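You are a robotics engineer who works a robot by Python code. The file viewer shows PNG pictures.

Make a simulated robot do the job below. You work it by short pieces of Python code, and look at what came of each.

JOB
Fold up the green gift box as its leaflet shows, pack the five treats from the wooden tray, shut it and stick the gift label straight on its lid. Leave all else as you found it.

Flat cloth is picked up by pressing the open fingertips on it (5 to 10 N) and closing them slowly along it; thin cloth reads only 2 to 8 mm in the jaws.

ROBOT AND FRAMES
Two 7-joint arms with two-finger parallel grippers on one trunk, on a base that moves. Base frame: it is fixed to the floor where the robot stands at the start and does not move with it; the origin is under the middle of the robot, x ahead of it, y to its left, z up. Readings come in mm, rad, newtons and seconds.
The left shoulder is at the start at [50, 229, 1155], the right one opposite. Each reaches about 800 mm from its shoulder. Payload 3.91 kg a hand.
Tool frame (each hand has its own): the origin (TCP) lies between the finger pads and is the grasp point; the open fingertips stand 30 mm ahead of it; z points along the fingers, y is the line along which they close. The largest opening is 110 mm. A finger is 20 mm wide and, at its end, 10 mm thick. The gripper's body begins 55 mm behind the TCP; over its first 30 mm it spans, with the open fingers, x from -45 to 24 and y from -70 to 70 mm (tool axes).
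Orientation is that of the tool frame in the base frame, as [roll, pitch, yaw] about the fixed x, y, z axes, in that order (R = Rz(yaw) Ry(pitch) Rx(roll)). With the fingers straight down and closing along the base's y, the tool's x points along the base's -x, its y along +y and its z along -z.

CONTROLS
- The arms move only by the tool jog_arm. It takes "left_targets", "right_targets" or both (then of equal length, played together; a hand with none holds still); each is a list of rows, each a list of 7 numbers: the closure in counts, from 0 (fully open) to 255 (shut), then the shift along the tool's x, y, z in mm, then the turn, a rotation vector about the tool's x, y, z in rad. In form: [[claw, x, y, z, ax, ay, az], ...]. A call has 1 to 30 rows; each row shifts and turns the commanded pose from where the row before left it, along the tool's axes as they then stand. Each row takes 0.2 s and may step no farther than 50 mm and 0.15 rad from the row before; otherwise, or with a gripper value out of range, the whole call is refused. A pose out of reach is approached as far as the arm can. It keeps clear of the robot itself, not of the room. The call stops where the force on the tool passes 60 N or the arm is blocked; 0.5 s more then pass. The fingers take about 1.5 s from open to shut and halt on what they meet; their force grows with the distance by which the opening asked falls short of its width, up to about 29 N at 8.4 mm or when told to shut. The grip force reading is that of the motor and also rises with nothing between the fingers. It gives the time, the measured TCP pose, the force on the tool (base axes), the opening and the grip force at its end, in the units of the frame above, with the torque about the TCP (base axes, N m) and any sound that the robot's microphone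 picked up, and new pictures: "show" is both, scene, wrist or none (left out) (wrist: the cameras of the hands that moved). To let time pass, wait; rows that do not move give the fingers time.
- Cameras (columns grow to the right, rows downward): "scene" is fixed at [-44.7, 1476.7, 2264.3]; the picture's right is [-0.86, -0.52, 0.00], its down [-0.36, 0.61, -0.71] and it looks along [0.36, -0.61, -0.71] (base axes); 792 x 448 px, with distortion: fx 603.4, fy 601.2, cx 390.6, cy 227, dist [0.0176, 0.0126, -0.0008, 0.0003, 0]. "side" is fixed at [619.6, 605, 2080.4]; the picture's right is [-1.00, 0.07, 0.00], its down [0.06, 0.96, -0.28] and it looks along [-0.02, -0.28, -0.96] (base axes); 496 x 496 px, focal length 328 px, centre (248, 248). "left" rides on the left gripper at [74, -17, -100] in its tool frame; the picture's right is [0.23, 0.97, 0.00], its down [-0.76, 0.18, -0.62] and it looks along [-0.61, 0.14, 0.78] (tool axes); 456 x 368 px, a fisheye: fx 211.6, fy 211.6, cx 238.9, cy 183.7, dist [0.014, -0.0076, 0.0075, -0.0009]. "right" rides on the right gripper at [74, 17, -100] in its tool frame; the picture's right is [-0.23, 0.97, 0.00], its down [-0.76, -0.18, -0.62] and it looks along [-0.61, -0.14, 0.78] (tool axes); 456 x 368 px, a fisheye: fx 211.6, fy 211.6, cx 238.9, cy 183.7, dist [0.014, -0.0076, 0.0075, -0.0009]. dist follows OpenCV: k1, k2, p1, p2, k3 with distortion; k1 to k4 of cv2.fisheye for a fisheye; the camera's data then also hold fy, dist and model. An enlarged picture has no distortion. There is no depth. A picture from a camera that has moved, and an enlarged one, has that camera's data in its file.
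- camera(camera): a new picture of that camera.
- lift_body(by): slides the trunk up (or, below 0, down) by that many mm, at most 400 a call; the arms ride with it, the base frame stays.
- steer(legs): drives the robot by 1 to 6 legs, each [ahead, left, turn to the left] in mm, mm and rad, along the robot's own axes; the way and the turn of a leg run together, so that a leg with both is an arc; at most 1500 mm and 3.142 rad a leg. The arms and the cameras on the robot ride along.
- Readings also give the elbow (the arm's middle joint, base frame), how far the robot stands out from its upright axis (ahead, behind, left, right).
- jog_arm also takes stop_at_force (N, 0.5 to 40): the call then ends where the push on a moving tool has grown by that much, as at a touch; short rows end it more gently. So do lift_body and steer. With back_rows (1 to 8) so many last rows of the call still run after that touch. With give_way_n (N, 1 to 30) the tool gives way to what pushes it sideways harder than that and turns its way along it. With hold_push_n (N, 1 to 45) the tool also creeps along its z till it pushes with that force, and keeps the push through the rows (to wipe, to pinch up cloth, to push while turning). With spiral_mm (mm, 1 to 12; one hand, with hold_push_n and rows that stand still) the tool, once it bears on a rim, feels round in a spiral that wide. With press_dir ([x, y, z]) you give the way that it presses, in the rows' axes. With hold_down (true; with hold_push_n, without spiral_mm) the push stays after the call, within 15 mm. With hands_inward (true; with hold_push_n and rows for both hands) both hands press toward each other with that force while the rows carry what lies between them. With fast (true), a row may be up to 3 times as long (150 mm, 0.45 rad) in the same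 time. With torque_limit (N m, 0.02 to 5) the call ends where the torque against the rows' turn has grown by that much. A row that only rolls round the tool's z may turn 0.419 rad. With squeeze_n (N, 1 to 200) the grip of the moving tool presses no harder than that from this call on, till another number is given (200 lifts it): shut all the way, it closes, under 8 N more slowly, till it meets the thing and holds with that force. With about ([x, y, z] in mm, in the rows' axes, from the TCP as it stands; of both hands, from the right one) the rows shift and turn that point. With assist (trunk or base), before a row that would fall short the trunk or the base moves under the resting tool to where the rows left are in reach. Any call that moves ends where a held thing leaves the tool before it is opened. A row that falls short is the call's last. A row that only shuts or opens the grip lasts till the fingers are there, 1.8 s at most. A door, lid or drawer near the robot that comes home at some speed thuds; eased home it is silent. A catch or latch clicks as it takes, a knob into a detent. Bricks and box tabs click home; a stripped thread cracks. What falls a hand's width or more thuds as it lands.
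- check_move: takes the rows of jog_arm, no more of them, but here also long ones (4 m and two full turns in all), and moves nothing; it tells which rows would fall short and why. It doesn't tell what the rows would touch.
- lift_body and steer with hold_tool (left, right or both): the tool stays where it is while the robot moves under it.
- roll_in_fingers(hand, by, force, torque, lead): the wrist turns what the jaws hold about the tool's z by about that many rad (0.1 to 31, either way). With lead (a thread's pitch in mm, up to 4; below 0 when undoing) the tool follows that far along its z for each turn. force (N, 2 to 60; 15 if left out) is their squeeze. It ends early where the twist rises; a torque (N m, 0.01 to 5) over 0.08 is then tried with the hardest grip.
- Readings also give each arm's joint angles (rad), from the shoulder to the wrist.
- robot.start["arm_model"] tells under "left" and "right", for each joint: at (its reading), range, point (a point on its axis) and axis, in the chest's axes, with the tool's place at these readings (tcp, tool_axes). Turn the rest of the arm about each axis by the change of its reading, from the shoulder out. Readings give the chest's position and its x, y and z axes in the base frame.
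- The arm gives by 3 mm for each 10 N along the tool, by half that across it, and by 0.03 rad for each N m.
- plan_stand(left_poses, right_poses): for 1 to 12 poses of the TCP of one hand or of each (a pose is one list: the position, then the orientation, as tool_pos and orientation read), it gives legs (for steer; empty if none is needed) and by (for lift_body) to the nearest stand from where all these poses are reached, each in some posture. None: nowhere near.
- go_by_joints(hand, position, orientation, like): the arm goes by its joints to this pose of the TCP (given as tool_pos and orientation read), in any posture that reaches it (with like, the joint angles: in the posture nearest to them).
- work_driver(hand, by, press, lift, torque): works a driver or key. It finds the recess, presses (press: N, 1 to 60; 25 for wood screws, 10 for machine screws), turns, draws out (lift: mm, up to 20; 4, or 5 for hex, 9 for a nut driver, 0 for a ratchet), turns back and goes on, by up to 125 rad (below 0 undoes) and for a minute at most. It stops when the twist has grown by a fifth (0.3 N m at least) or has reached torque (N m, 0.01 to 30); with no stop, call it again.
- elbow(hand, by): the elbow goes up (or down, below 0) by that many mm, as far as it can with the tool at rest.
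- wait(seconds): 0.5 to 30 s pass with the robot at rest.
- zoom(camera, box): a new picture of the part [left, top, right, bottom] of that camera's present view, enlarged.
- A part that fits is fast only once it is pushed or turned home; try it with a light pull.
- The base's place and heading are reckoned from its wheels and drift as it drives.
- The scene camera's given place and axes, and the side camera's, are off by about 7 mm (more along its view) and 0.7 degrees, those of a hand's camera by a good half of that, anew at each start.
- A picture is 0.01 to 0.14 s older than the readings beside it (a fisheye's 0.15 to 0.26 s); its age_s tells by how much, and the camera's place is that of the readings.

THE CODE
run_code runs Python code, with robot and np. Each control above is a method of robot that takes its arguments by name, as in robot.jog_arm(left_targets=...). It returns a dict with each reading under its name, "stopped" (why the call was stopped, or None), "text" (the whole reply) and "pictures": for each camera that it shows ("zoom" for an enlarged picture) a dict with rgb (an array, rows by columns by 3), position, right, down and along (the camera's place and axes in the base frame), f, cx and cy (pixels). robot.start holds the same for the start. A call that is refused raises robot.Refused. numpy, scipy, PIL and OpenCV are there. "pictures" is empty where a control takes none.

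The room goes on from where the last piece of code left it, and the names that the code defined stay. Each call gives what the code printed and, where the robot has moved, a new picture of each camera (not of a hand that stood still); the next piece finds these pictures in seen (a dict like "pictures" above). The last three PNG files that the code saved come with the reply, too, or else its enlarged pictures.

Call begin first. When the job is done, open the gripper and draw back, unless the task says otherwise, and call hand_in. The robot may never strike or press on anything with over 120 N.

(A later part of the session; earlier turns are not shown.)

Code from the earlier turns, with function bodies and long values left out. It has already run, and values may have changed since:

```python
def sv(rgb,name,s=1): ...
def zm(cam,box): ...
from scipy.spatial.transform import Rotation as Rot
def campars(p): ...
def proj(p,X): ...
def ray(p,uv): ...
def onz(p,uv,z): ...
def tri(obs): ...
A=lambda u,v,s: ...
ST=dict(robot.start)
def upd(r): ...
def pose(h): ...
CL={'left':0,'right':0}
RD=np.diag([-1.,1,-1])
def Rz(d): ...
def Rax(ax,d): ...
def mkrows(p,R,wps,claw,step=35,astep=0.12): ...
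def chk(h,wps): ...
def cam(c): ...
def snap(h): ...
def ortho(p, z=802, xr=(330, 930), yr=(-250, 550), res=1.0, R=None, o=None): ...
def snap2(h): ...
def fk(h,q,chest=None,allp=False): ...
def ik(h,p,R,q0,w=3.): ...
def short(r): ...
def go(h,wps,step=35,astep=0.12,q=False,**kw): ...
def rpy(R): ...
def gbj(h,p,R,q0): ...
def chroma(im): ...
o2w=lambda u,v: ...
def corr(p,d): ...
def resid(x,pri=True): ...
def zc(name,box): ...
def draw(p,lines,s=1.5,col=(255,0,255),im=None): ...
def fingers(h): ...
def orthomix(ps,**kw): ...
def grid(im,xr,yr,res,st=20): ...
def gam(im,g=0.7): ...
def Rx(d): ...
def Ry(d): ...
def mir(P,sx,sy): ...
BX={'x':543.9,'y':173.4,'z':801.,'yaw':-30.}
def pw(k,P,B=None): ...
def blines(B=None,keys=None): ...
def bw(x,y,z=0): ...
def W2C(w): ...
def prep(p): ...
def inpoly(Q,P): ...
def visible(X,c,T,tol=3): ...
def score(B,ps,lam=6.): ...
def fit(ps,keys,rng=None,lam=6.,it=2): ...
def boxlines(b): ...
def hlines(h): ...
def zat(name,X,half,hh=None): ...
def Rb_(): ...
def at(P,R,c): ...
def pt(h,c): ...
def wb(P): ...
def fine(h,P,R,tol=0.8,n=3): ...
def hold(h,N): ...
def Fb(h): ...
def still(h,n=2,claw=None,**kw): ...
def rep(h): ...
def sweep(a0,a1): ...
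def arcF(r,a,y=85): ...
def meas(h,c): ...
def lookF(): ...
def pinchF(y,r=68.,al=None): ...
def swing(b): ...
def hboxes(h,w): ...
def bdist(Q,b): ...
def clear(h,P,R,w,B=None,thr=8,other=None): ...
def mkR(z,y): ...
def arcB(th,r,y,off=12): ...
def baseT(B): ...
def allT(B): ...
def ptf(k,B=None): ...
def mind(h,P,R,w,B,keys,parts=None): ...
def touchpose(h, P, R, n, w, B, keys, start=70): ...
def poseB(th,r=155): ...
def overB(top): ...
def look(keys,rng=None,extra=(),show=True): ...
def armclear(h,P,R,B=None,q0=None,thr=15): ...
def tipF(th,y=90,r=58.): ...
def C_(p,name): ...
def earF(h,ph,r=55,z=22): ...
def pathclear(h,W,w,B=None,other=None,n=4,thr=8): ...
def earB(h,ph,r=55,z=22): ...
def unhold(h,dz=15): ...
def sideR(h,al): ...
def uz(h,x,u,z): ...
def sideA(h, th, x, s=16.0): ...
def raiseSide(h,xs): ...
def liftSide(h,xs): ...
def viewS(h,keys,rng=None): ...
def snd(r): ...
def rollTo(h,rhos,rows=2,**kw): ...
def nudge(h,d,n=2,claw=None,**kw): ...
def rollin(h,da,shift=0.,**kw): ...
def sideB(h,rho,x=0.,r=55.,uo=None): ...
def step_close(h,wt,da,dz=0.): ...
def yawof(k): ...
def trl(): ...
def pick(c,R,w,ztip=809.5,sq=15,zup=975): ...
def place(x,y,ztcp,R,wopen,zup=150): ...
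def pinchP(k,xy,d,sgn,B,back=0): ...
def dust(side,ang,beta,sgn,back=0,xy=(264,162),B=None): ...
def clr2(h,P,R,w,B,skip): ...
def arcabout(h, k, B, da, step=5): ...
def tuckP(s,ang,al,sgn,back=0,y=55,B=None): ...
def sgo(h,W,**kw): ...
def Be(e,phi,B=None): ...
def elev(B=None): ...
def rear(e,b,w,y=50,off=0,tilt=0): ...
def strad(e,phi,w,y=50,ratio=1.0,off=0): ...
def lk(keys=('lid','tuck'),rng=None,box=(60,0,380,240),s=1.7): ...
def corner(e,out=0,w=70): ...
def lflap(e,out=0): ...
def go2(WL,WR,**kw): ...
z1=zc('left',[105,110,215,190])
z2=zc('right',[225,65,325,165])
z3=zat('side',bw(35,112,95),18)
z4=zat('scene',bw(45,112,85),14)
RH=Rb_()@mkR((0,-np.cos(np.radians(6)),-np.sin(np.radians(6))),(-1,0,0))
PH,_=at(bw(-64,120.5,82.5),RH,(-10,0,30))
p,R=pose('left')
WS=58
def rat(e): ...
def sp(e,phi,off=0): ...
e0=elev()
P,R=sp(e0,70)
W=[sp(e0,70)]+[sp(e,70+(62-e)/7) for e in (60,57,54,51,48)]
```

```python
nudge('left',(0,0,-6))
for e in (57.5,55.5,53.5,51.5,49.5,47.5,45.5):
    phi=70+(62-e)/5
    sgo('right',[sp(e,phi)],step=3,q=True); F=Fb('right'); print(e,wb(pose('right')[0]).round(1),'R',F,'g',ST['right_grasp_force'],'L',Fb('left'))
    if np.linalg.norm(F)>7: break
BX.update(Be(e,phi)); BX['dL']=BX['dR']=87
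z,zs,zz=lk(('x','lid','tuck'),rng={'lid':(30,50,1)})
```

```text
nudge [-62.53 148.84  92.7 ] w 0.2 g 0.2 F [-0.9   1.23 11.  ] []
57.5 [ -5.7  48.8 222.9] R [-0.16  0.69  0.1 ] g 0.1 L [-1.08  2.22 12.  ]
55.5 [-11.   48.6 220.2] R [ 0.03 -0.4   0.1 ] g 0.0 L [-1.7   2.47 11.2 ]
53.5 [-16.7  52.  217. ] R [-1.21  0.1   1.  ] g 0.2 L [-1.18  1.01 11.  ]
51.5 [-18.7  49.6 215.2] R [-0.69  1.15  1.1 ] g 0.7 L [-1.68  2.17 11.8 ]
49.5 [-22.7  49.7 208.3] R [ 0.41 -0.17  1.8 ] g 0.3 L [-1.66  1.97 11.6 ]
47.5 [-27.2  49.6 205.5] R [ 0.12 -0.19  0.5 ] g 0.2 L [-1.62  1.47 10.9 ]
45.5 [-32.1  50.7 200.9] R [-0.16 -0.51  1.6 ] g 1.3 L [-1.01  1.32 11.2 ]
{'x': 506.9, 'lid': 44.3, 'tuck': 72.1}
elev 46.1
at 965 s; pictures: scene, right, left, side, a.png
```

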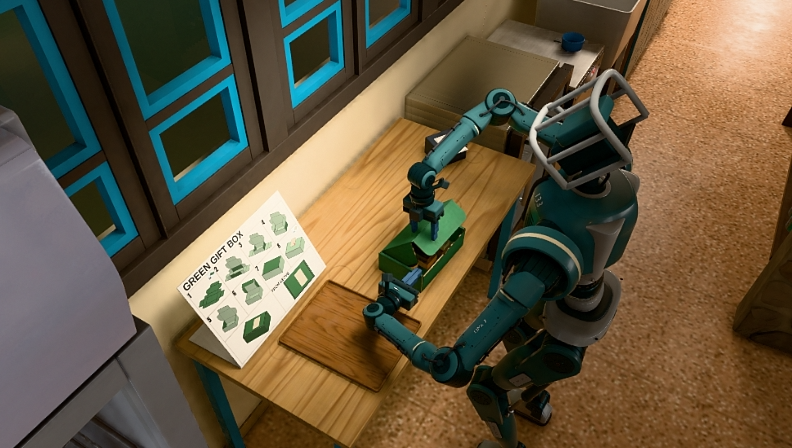

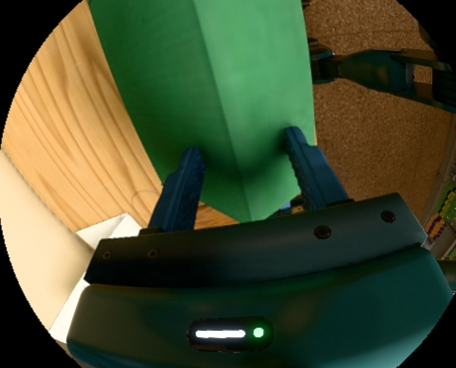

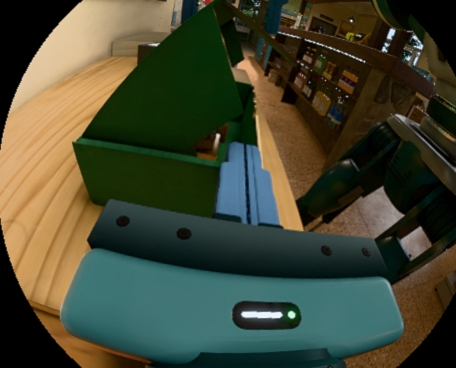

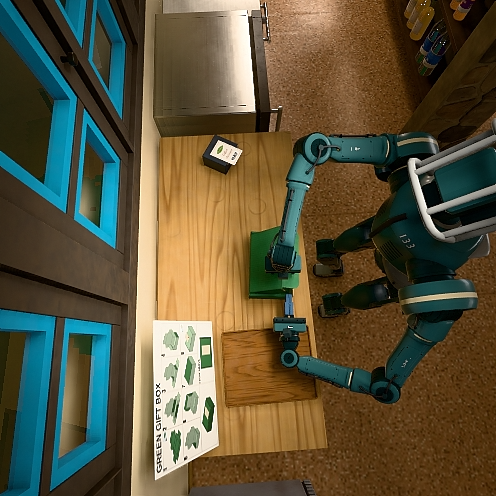

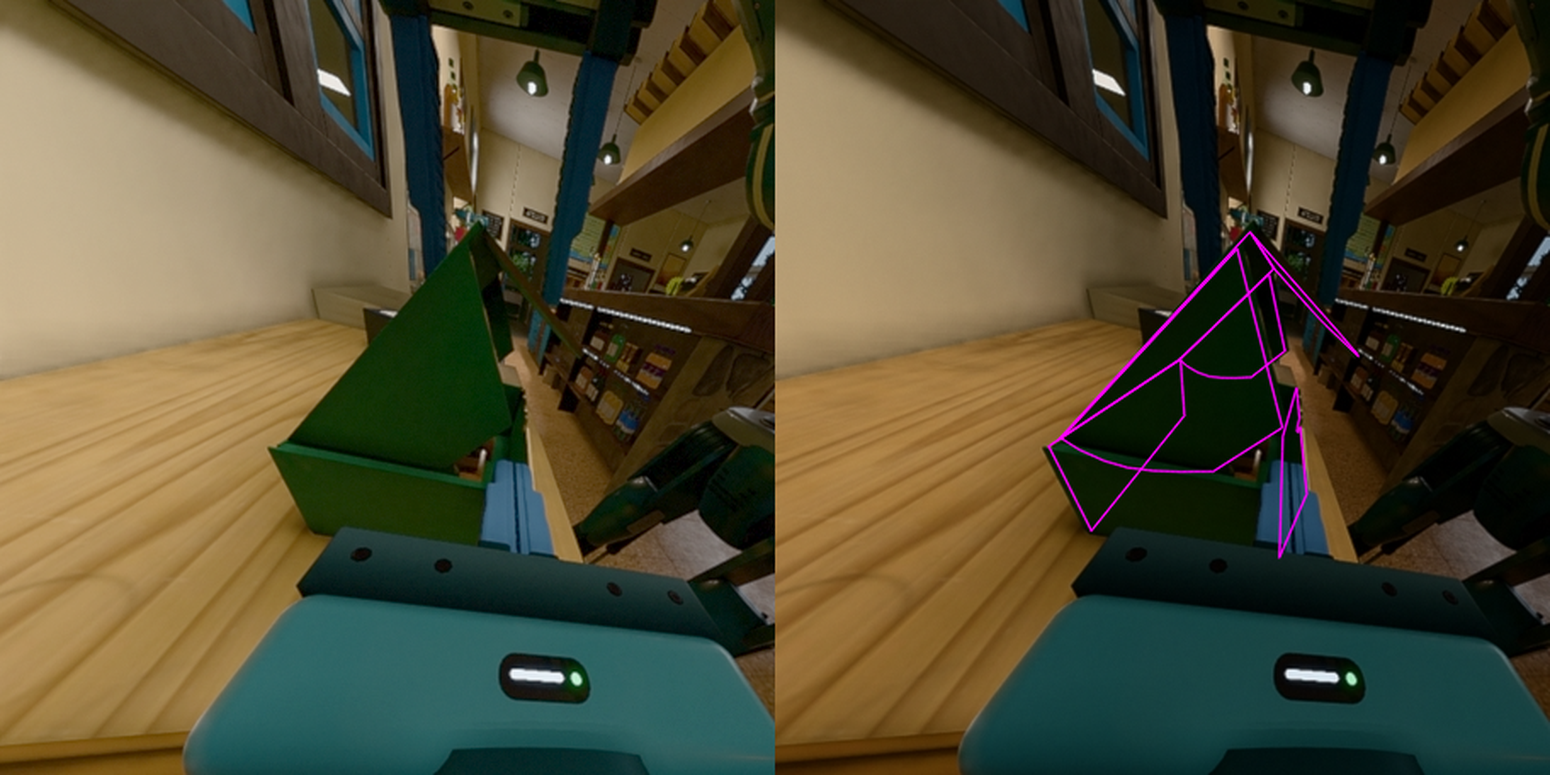

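```python
def steps(L,lim=9):
    for e,phi in L:
        sgo('right',[sp(e,phi)],step=3,q=True); F=Fb('right'); print(e,phi,wb(pose('right')[0]).round(1),'R',F,'g',ST['right_grasp_force'],'w',ST['right_width'],'L',Fb('left'),snd(ST) if 'heard' in ST['text'] else '')
        if np.linalg.norm(F)>lim: break
    return e,phi
e,phi=steps([(43,78),(41,83),(39,88),(37,93),(35.5,97)])
BX.update(Be(e,phi))
z,zs,zz=lk(('x','lid','tuck','B'),box=(130,0,350,220))
print('tip',wb(pw('tuck',[(384.5,0,-1.4)])[0]),'wall',wb(pw('F',[(-157.2,50,1.4)])[0]))
```

```text
43 78 [-35.9  49.4 193.9] R [-0.95  0.63  1.3 ] g 0.5 w 58.2 L [-1.3  1.2 10.5] 
41 83 [-37.8  49.7 186.9] R [-0.36 -0.53  1.8 ] g 0.6 w 58.2 L [-1.91  1.25 11.2 ] 
39 88 [-44.6  50.9 181.7] R [-2.02 -2.27  2.8 ] g 0.8 w 58.0 L [-0.92  1.43 11.2 ] 
37 93 [-43.2  49.6 174.6] R [-1.23  0.3   3.  ] g 1.1 w 58.1 L [-1.34  0.49 10.3 ] 
35.5 97 [-49.1  49.7 170.4] R [-2.52  0.2   2.5 ] g 0.9 w 58.2 L [-1.19  1.11 11.3 ] 
{'x': 506.6, 'lid': 52.7, 'tuck': 97.2, 'B': 91.4}
elev 36.0
tip [-83.75  -0.   108.6 ] wall [-80.92  50.    79.6 ]
at 971 s; pictures: scene, right, side, a.png
```

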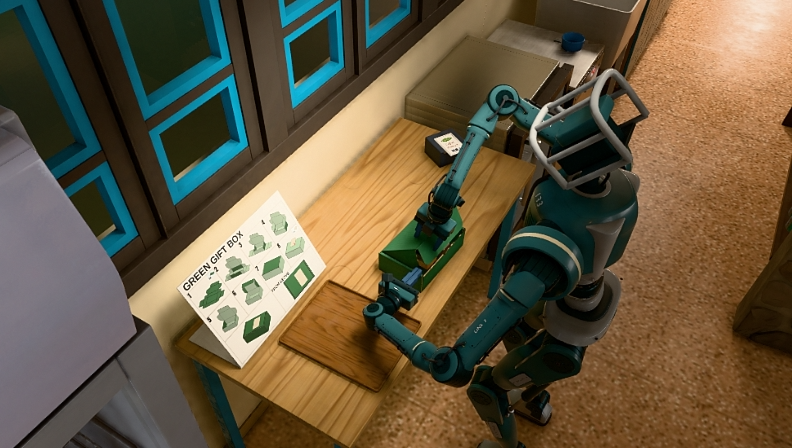

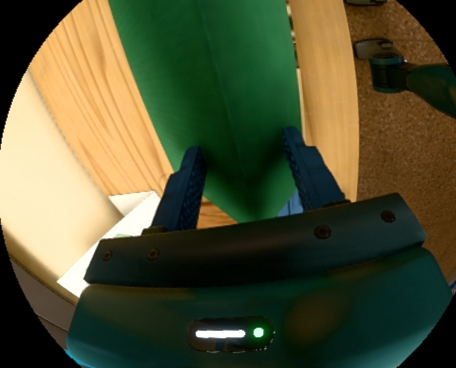

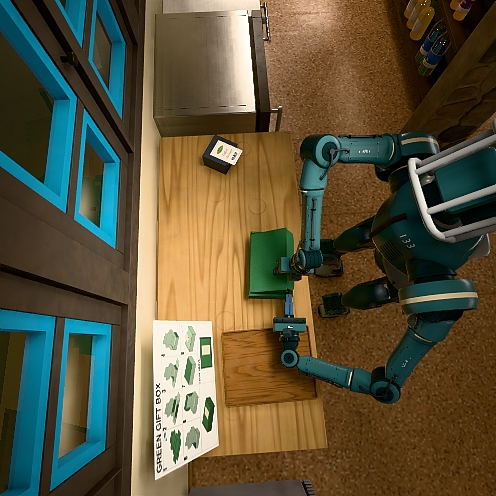

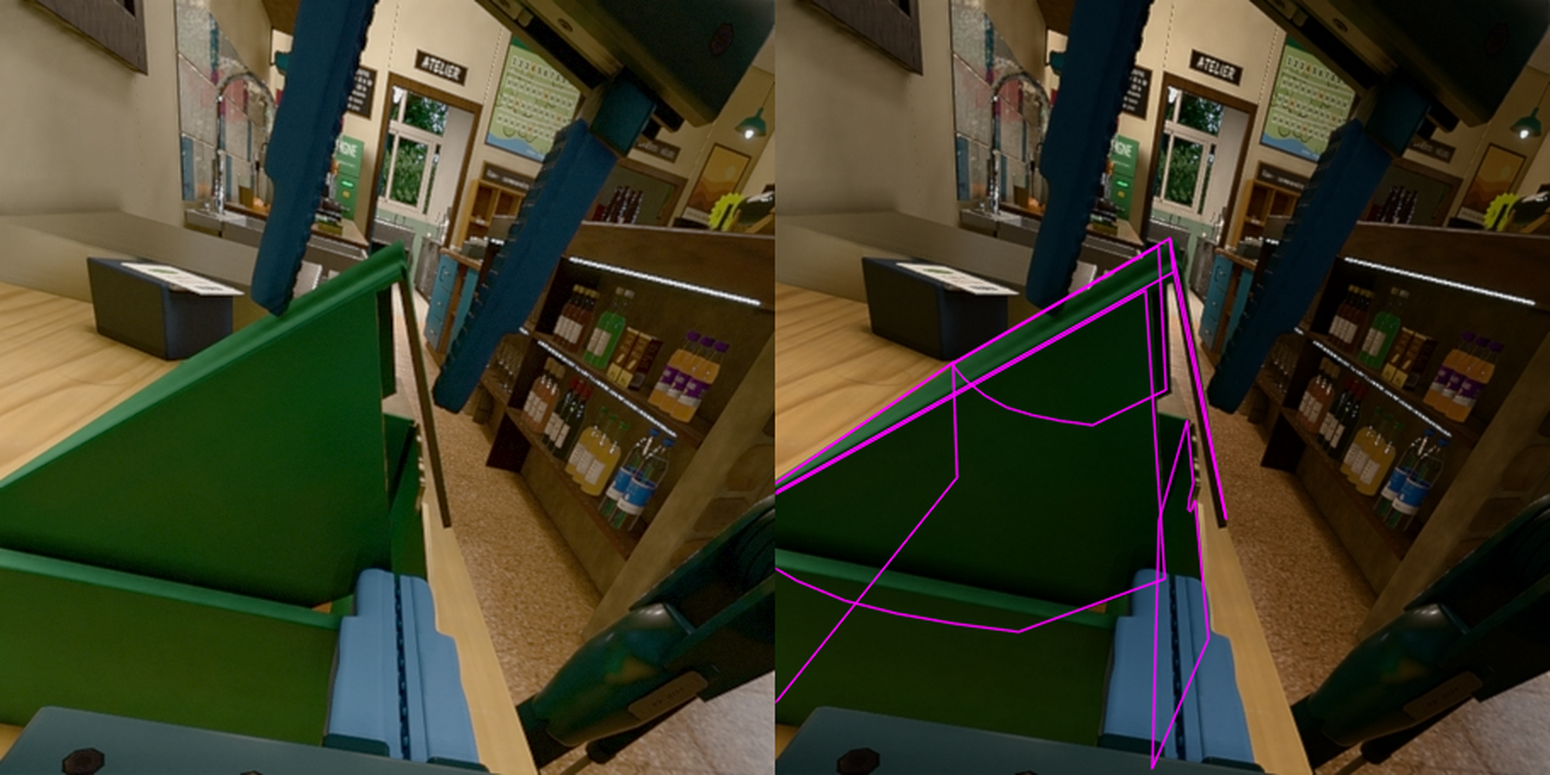

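```python
e,phi=steps([(34,100),(32.5,102.5),(31,104)])
BX.update(Be(e,phi))
z,zs,zz=lk(('lid','tuck'),box=(190,60,310,180))
print('tip',wb(pw('tuck',[(384.5,0,-1.4)])[0]),'wall',wb(pw('F',[(-157.2,50,1.4)])[0]))
z4=zat('scene',bw(-80,60,90),22); sv(gam(z4['rgb']),'b.png',1.5)
```

```text
34 100 [-47.7  50.2 163. ] R [-1.28 -0.3   1.9 ] g 2.1 w 55.3 L [-2.1   1.14 11.  ] 
32.5 102.5 [-52.8  50.2 160.3] R [-2.18 -2.88  1.8 ] g 2.4 w 56.2 L [-1.42  1.39 10.5 ] 
31 104 [-52.7  51.1 155.5] R [-0.7  -1.26  2.4 ] g 1.6 w 57.9 L [-1.01  1.32 10.7 ] 
{'lid': 56.7, 'tuck': 106.2}
elev 31.9
tip [-74.82  -0.    93.07] wall [-80.92  50.    79.6 ]
at 975 s; pictures: scene, right, side, a.png, b.png
```

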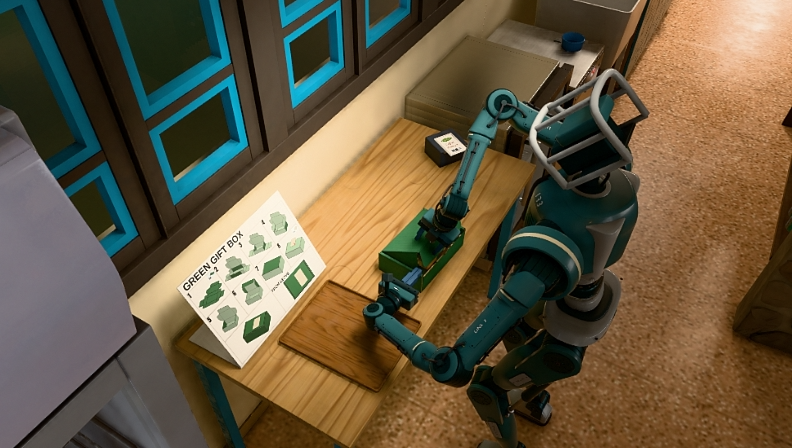

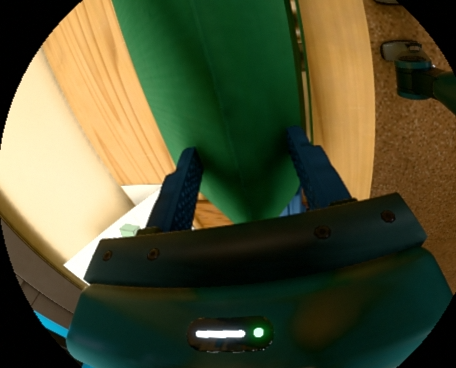

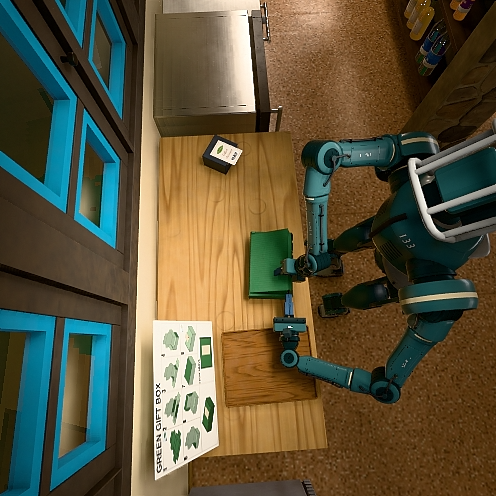

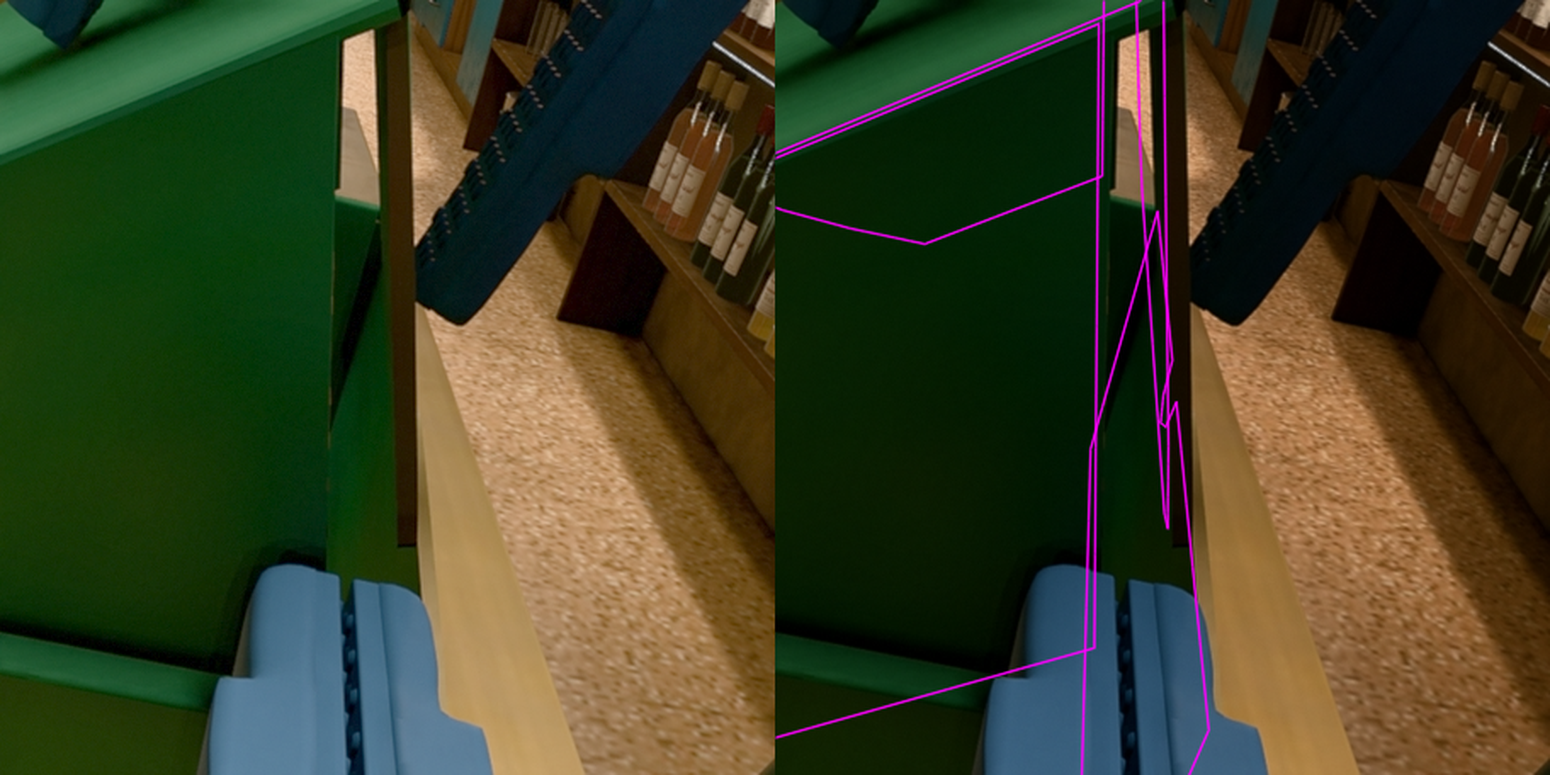

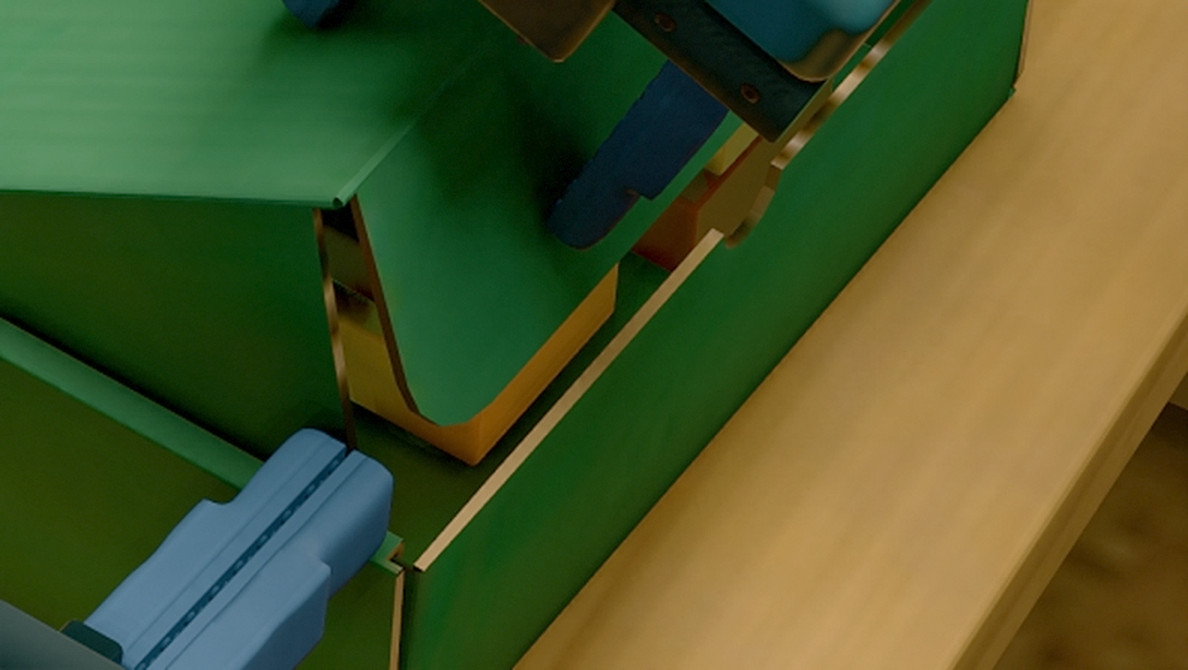

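```python
def line_xz(obs):
    Am=[];bm=[]
    for p,uv in obs:
        c,v=ray(p,uv); c=wb(c); v=Rb_().T@v; n=np.array([v[2],-v[0]]); n/=np.linalg.norm(n); Am.append(n); bm.append(n@c[[0,2]])
    return np.linalg.lstsq(np.array(Am),np.array(bm),rcond=None)[0].round(1)
print('tip outer',line_xz([(z,A(416,545,1.7)),(z4,A(540,346,1.5))]))
print('wall inner',line_xz([(z,A(419,560,1.7)),(z4,A(560,401,1.5))]))
z5=zc('right',[270,0,340,130]); sv(gam(z5['rgb']),'a.png',2)
```

```text
tip outer [-76.1  96.1]
wall inner [-81.5  82.7]
at 975 s; pictures: a.png
```

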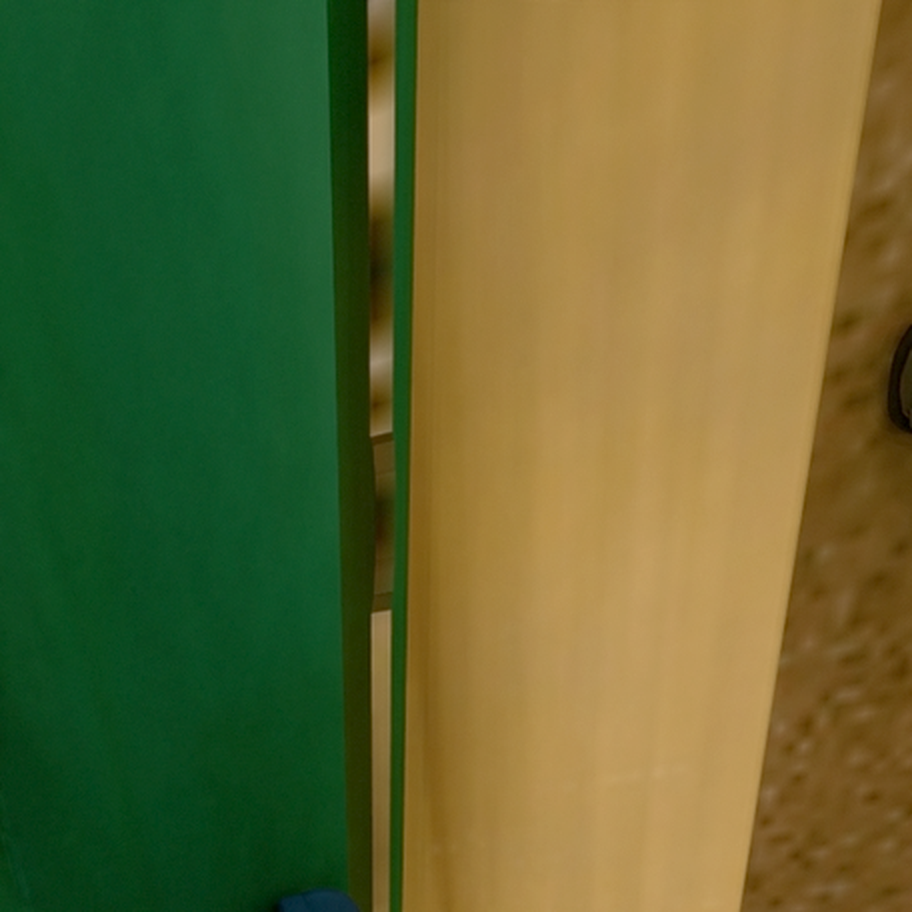

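```python
e,phi=steps([(28.5,103.5),(26.5,103),(24.5,102),(22.5,101)])
BX.update(Be(e,phi))
z,zs,zz=lk(('lid','tuck'),box=(170,50,320,200))
print('tip',wb(pw('tuck',[(384.5,0,-1.4)])[0]), clear('right',*pose('right'),58))
z4=zat('scene',bw(-80,60,90),26); sv(gam(z4['rgb']),'b.png',1.5)
```

```text
28.5 103.5 [-58.2  49.7 150.3] R [-0.81  1.34  2.2 ] g 1.8 w 58.1 L [-1.68  2.17 10.9 ] 
26.5 103 [-58.9  50.7 146.2] R [-2.92  0.17  1.7 ] g 1.2 w 57.4 L [-1.01  2.53 10.8 ] 
24.5 102 [-61.3  49.6 139.7] R [-1.34  0.49  2.2 ] g 1.4 w 58.0 L [-1.35  0.59 11.9 ] 
22.5 101 [-62.9  49.4 137.6] R [ 1.72 -0.16  3.3 ] g 1.7 w 58.0 L [-2.25  1.83 10.9 ] 
{'lid': 66.0, 'tuck': 104.4}
elev 22.7
tip [-77.14   0.    68.66] tip-/lid:2 tip+/tuck:1
at 978 s; pictures: scene, right, side, a.png, b.png
```

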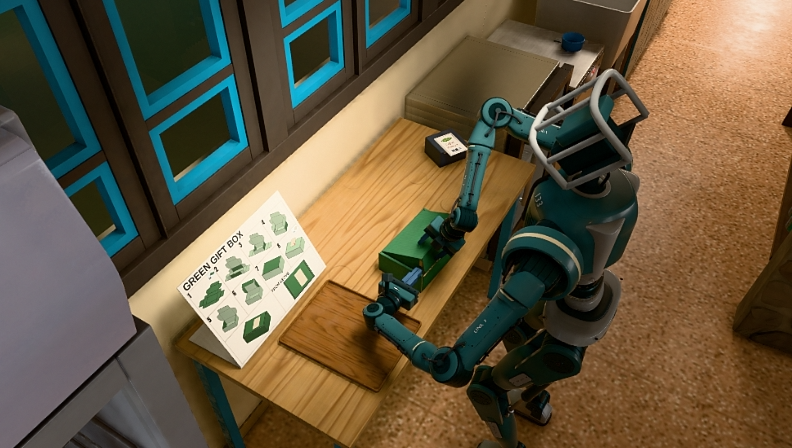

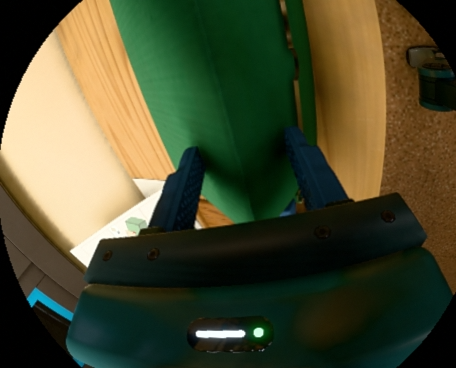

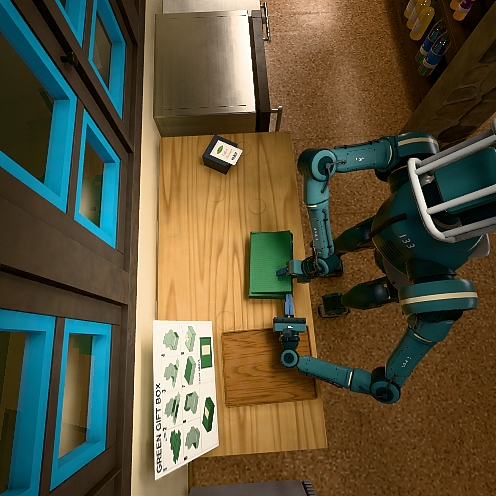

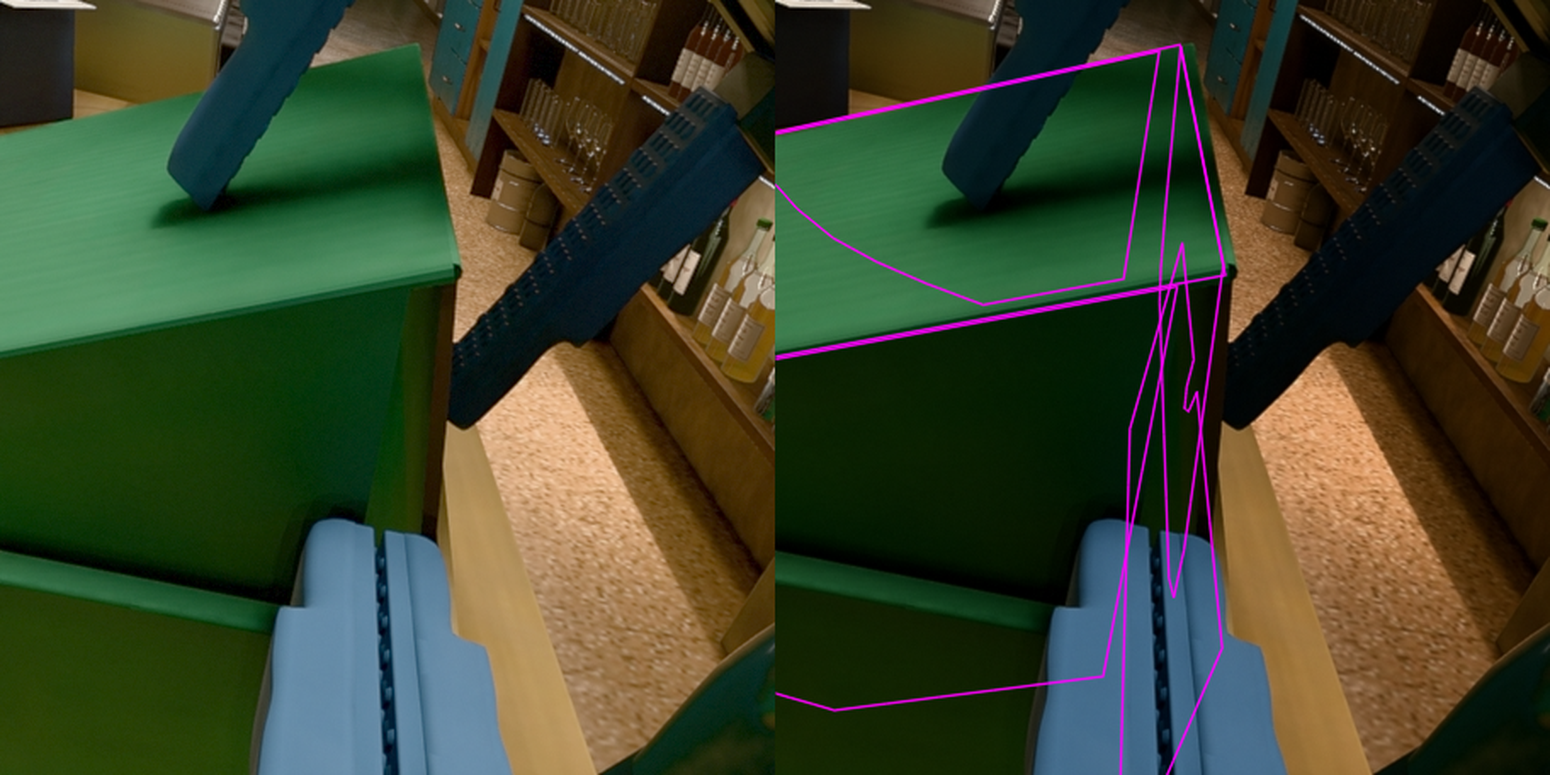

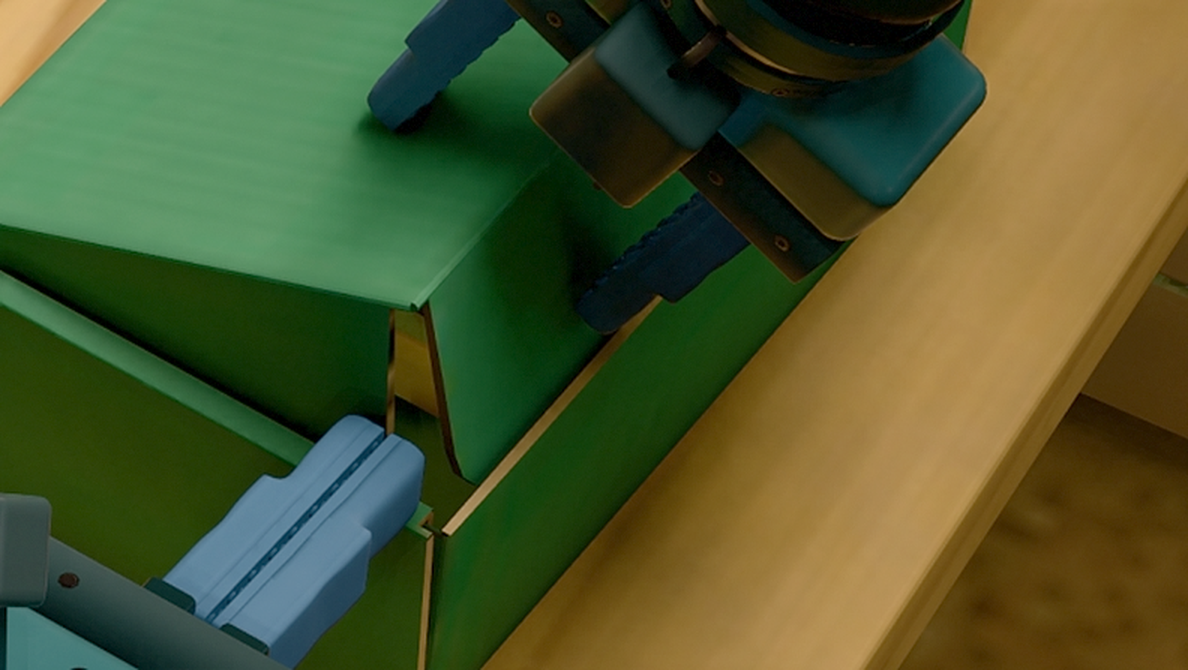

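```python
p,R=pose('right'); c=np.array([0,-WS/2,30.]); C=p+R@c; print(wb(C))
Rv=Rb_()@Ry(4)@Rz(90)@RD; print((Rb_().T@Rv).round(2))
rv=Rot.from_matrix(R.T@Rv).as_rotvec()
W=[at(C+[0,0,-0.0],R@Rot.from_rotvec(rv*f).as_matrix(),c) for f in np.linspace(0,1,9)[1:]]
sgo('right',W); print(Fb('right'),Fb('left'))
BX['B']=90
def lp(e,b=44):
    return at(pw('lid',[(312.5-b,50,-1.4)],Be(e,95))[0],Rv,c)
for e in (20,17,14,11,8):
    sgo('right',[lp(e)],step=3,q=True); F=Fb('right'); print(e,wb(pt('right',c)).round(1),'R',F,'L',Fb('left'),snd(ST) if 'heard' in ST['text'] else '')
    if np.linalg.norm(F)>9: break
BX.update(Be(e,96))
z,zs,zz=lk(('lid','B'),box=(90,50,320,220))
z4=zat('scene',bw(-30,20,90),45); sv(gam(z4['rgb']),'b.png',1.5)
```

```text
[-23.15  49.04 125.  ]
[[-0.   -1.   -0.07]
 [-1.    0.    0.  ]
 [ 0.    0.07 -1.  ]]
right p [459.6 372.1 954.7] z [-0.08, 0.01, -1.0] y [-0.99, 0.07, 0.08] F [ 1.9 -0.6  2.7] w 57.7 g 0.8 | 
[ 1.94 -0.45  2.7 ] [-1.39  1.09 12.3 ]
20 [-24.4  51.6 121.7] R [ 0.75 -1.85  2.5 ] L [-0.51  1.36 11.7 ] 
17 [-25.8  49.2 114.2] R [0.22 2.22 2.1 ] L [-0.46  0.77 12.  ] 
14 [-29.   50.6 105.4] R [-1.65  0.57  1.9 ] L [-1.64  1.67 10.  ] 
11 [-27.3  49.1 104.1] R [-0.74  0.44  2.7 ] L [-0.3   1.18 10.9 ] 
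8 [-30.9  49.8  96.6] R [ 0.93 -0.33  2.3 ] L [-1.25  1.81 11.  ] 
{'lid': 80.7, 'B': 90.8}
elev 8.5
at 985 s; pictures: scene, right, side, a.png, b.png
```

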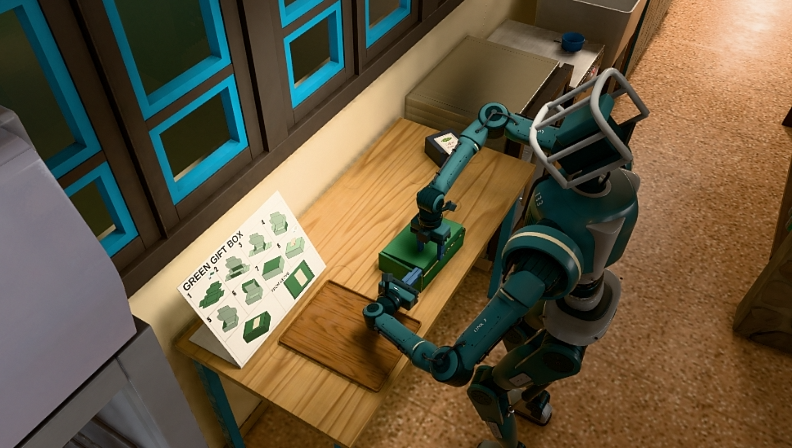

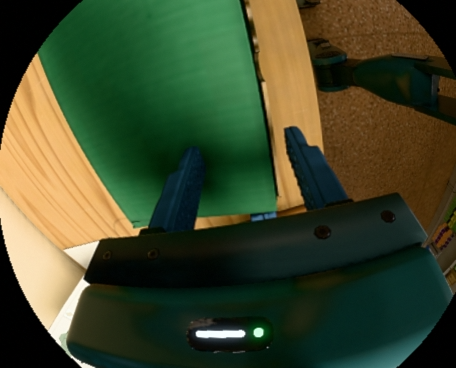

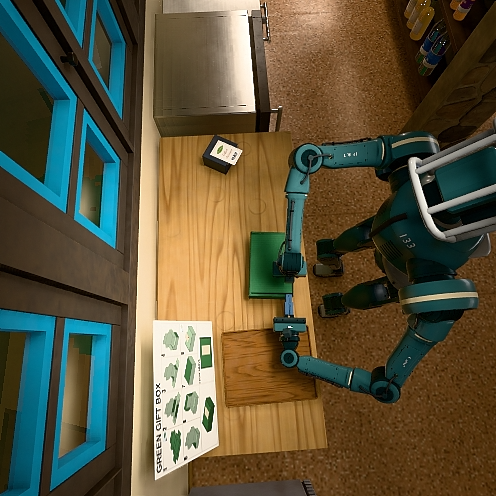

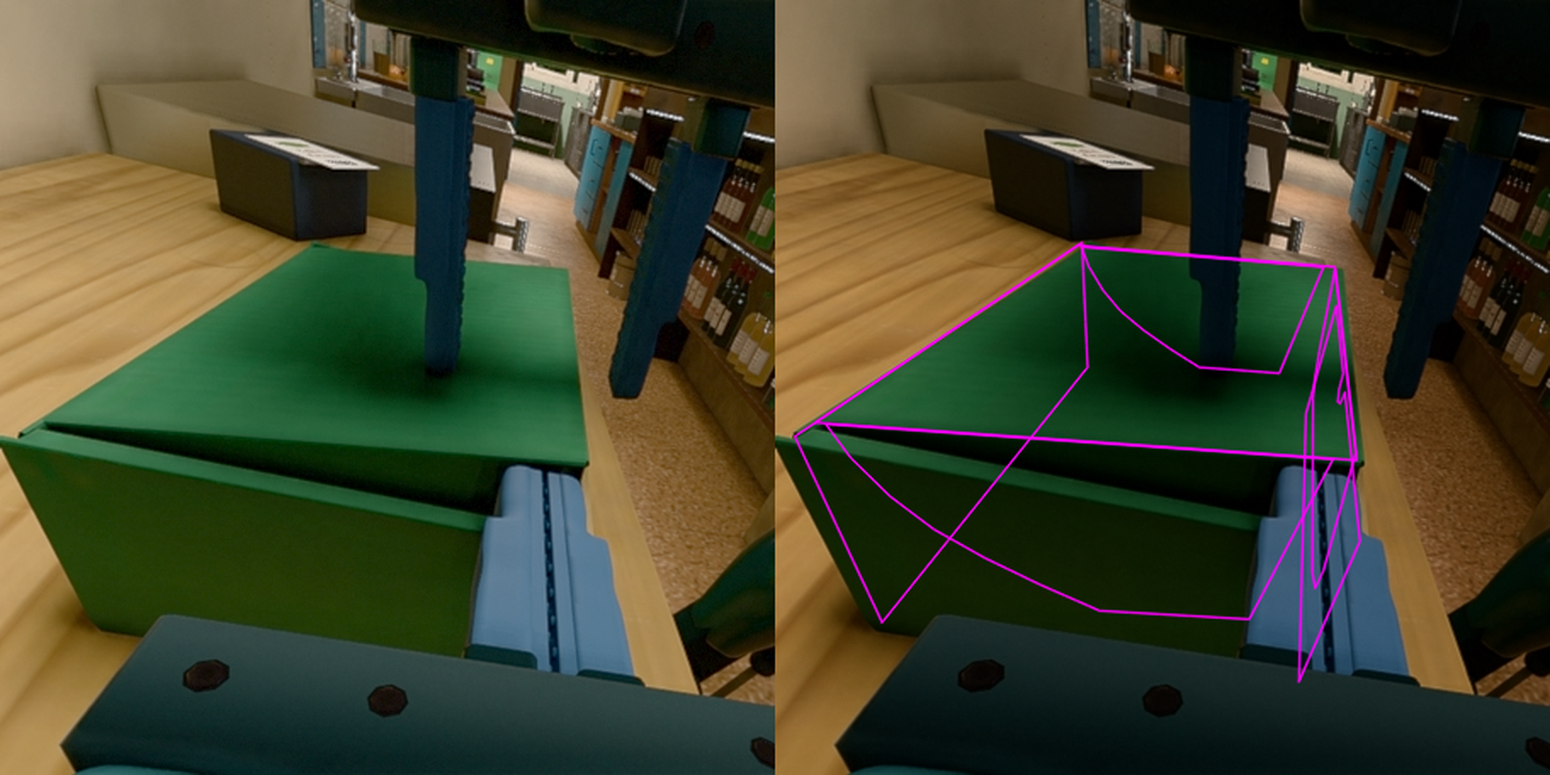

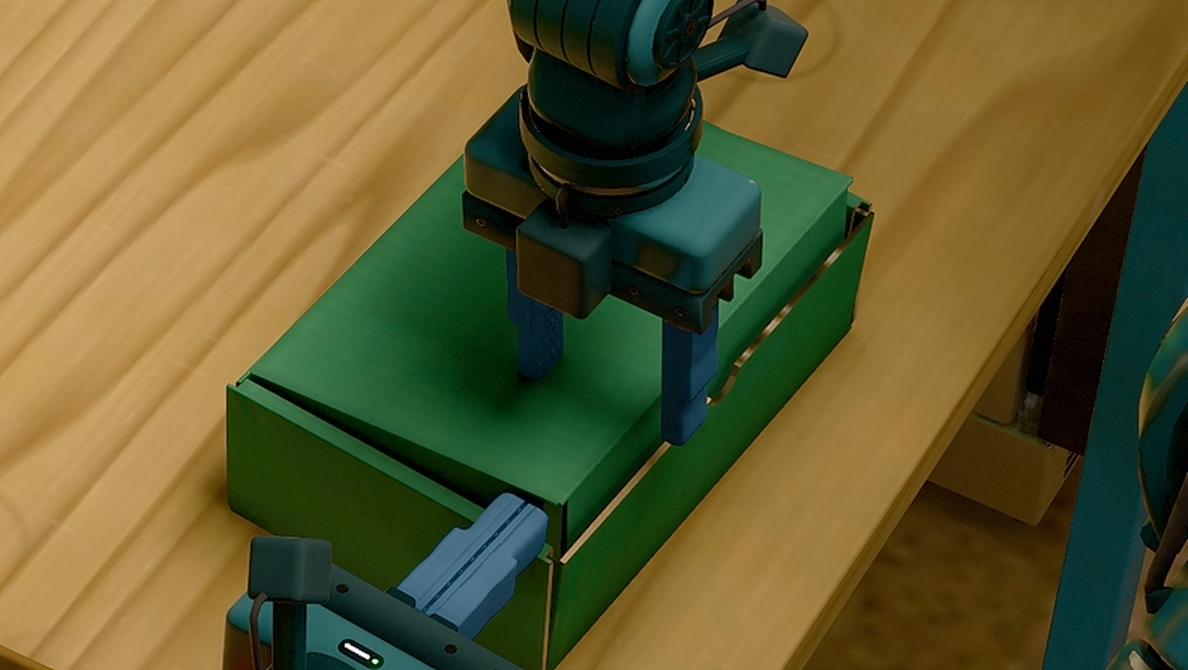

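```python
nudge('left',(0,0,7)); p,R=pose('left'); sgo('left',[(p+Rb_()@[0,12,6],R),(p+Rb_()@[30,45,10],R)],q=True)
for i in range(9):
    p,R=pose('right'); r=upd(robot.jog_arm(right_targets=[[CL['right']]+[float(x) for x in R.T@np.array([0,0,-1.25])]+[0,0,0]]*2+[[CL['right'],0,0,0,0,0,0]]*3))
    F=Rb_().T@np.array(ST['right_mean force']); q=wb(pt('right',c)); print(i,q.round(1),F.round(1),snd(r))
    if F[2]>8 or q[2]<76.5: break
BX.update(Be(0,89))
z=zc('left',[110,50,340,220]); sv(np.hstack([gam(z['rgb']),draw(z,blines(keys=['lid','F','B','rL']),1)]),'a.png',1.7)
z4=zat('scene',bw(-30,20,70),45); sv(gam(z4['rgb']),'b.png',1.5)
```

```text
nudge [-61.86 148.69  93.5 ] w 0.2 g 0.2 F [-1.38 -0.31 -0.6 ] []
0 [-30.2  50.2  94.6] [-0.6 -0.1  1.6] []
1 [-31.2  50.3  90.6] [-0.7  0.8  1.4] []
2 [-30.4  48.8  89.1] [-0.7  0.1  2.1] []
3 [-30.6  50.   86.9] [-1.4 -1.   1.5] []
4 [-30.5  50.2  84.8] [-0.3  0.   1.9] []
5 [-30.7  50.6  83.1] [-0.6 -0.4  1.7] []
6 [-31.   50.7  80.6] [-0.6 -0.3  1.9] []
7 [-30.9  49.9  78. ] [-1.2 -0.9  4.3] []
8 [-30.8  49.9  77.7] [-2.2 -1.5  9.1] []
at 997 s; pictures: scene, right, left, side, a.png, b.png
```

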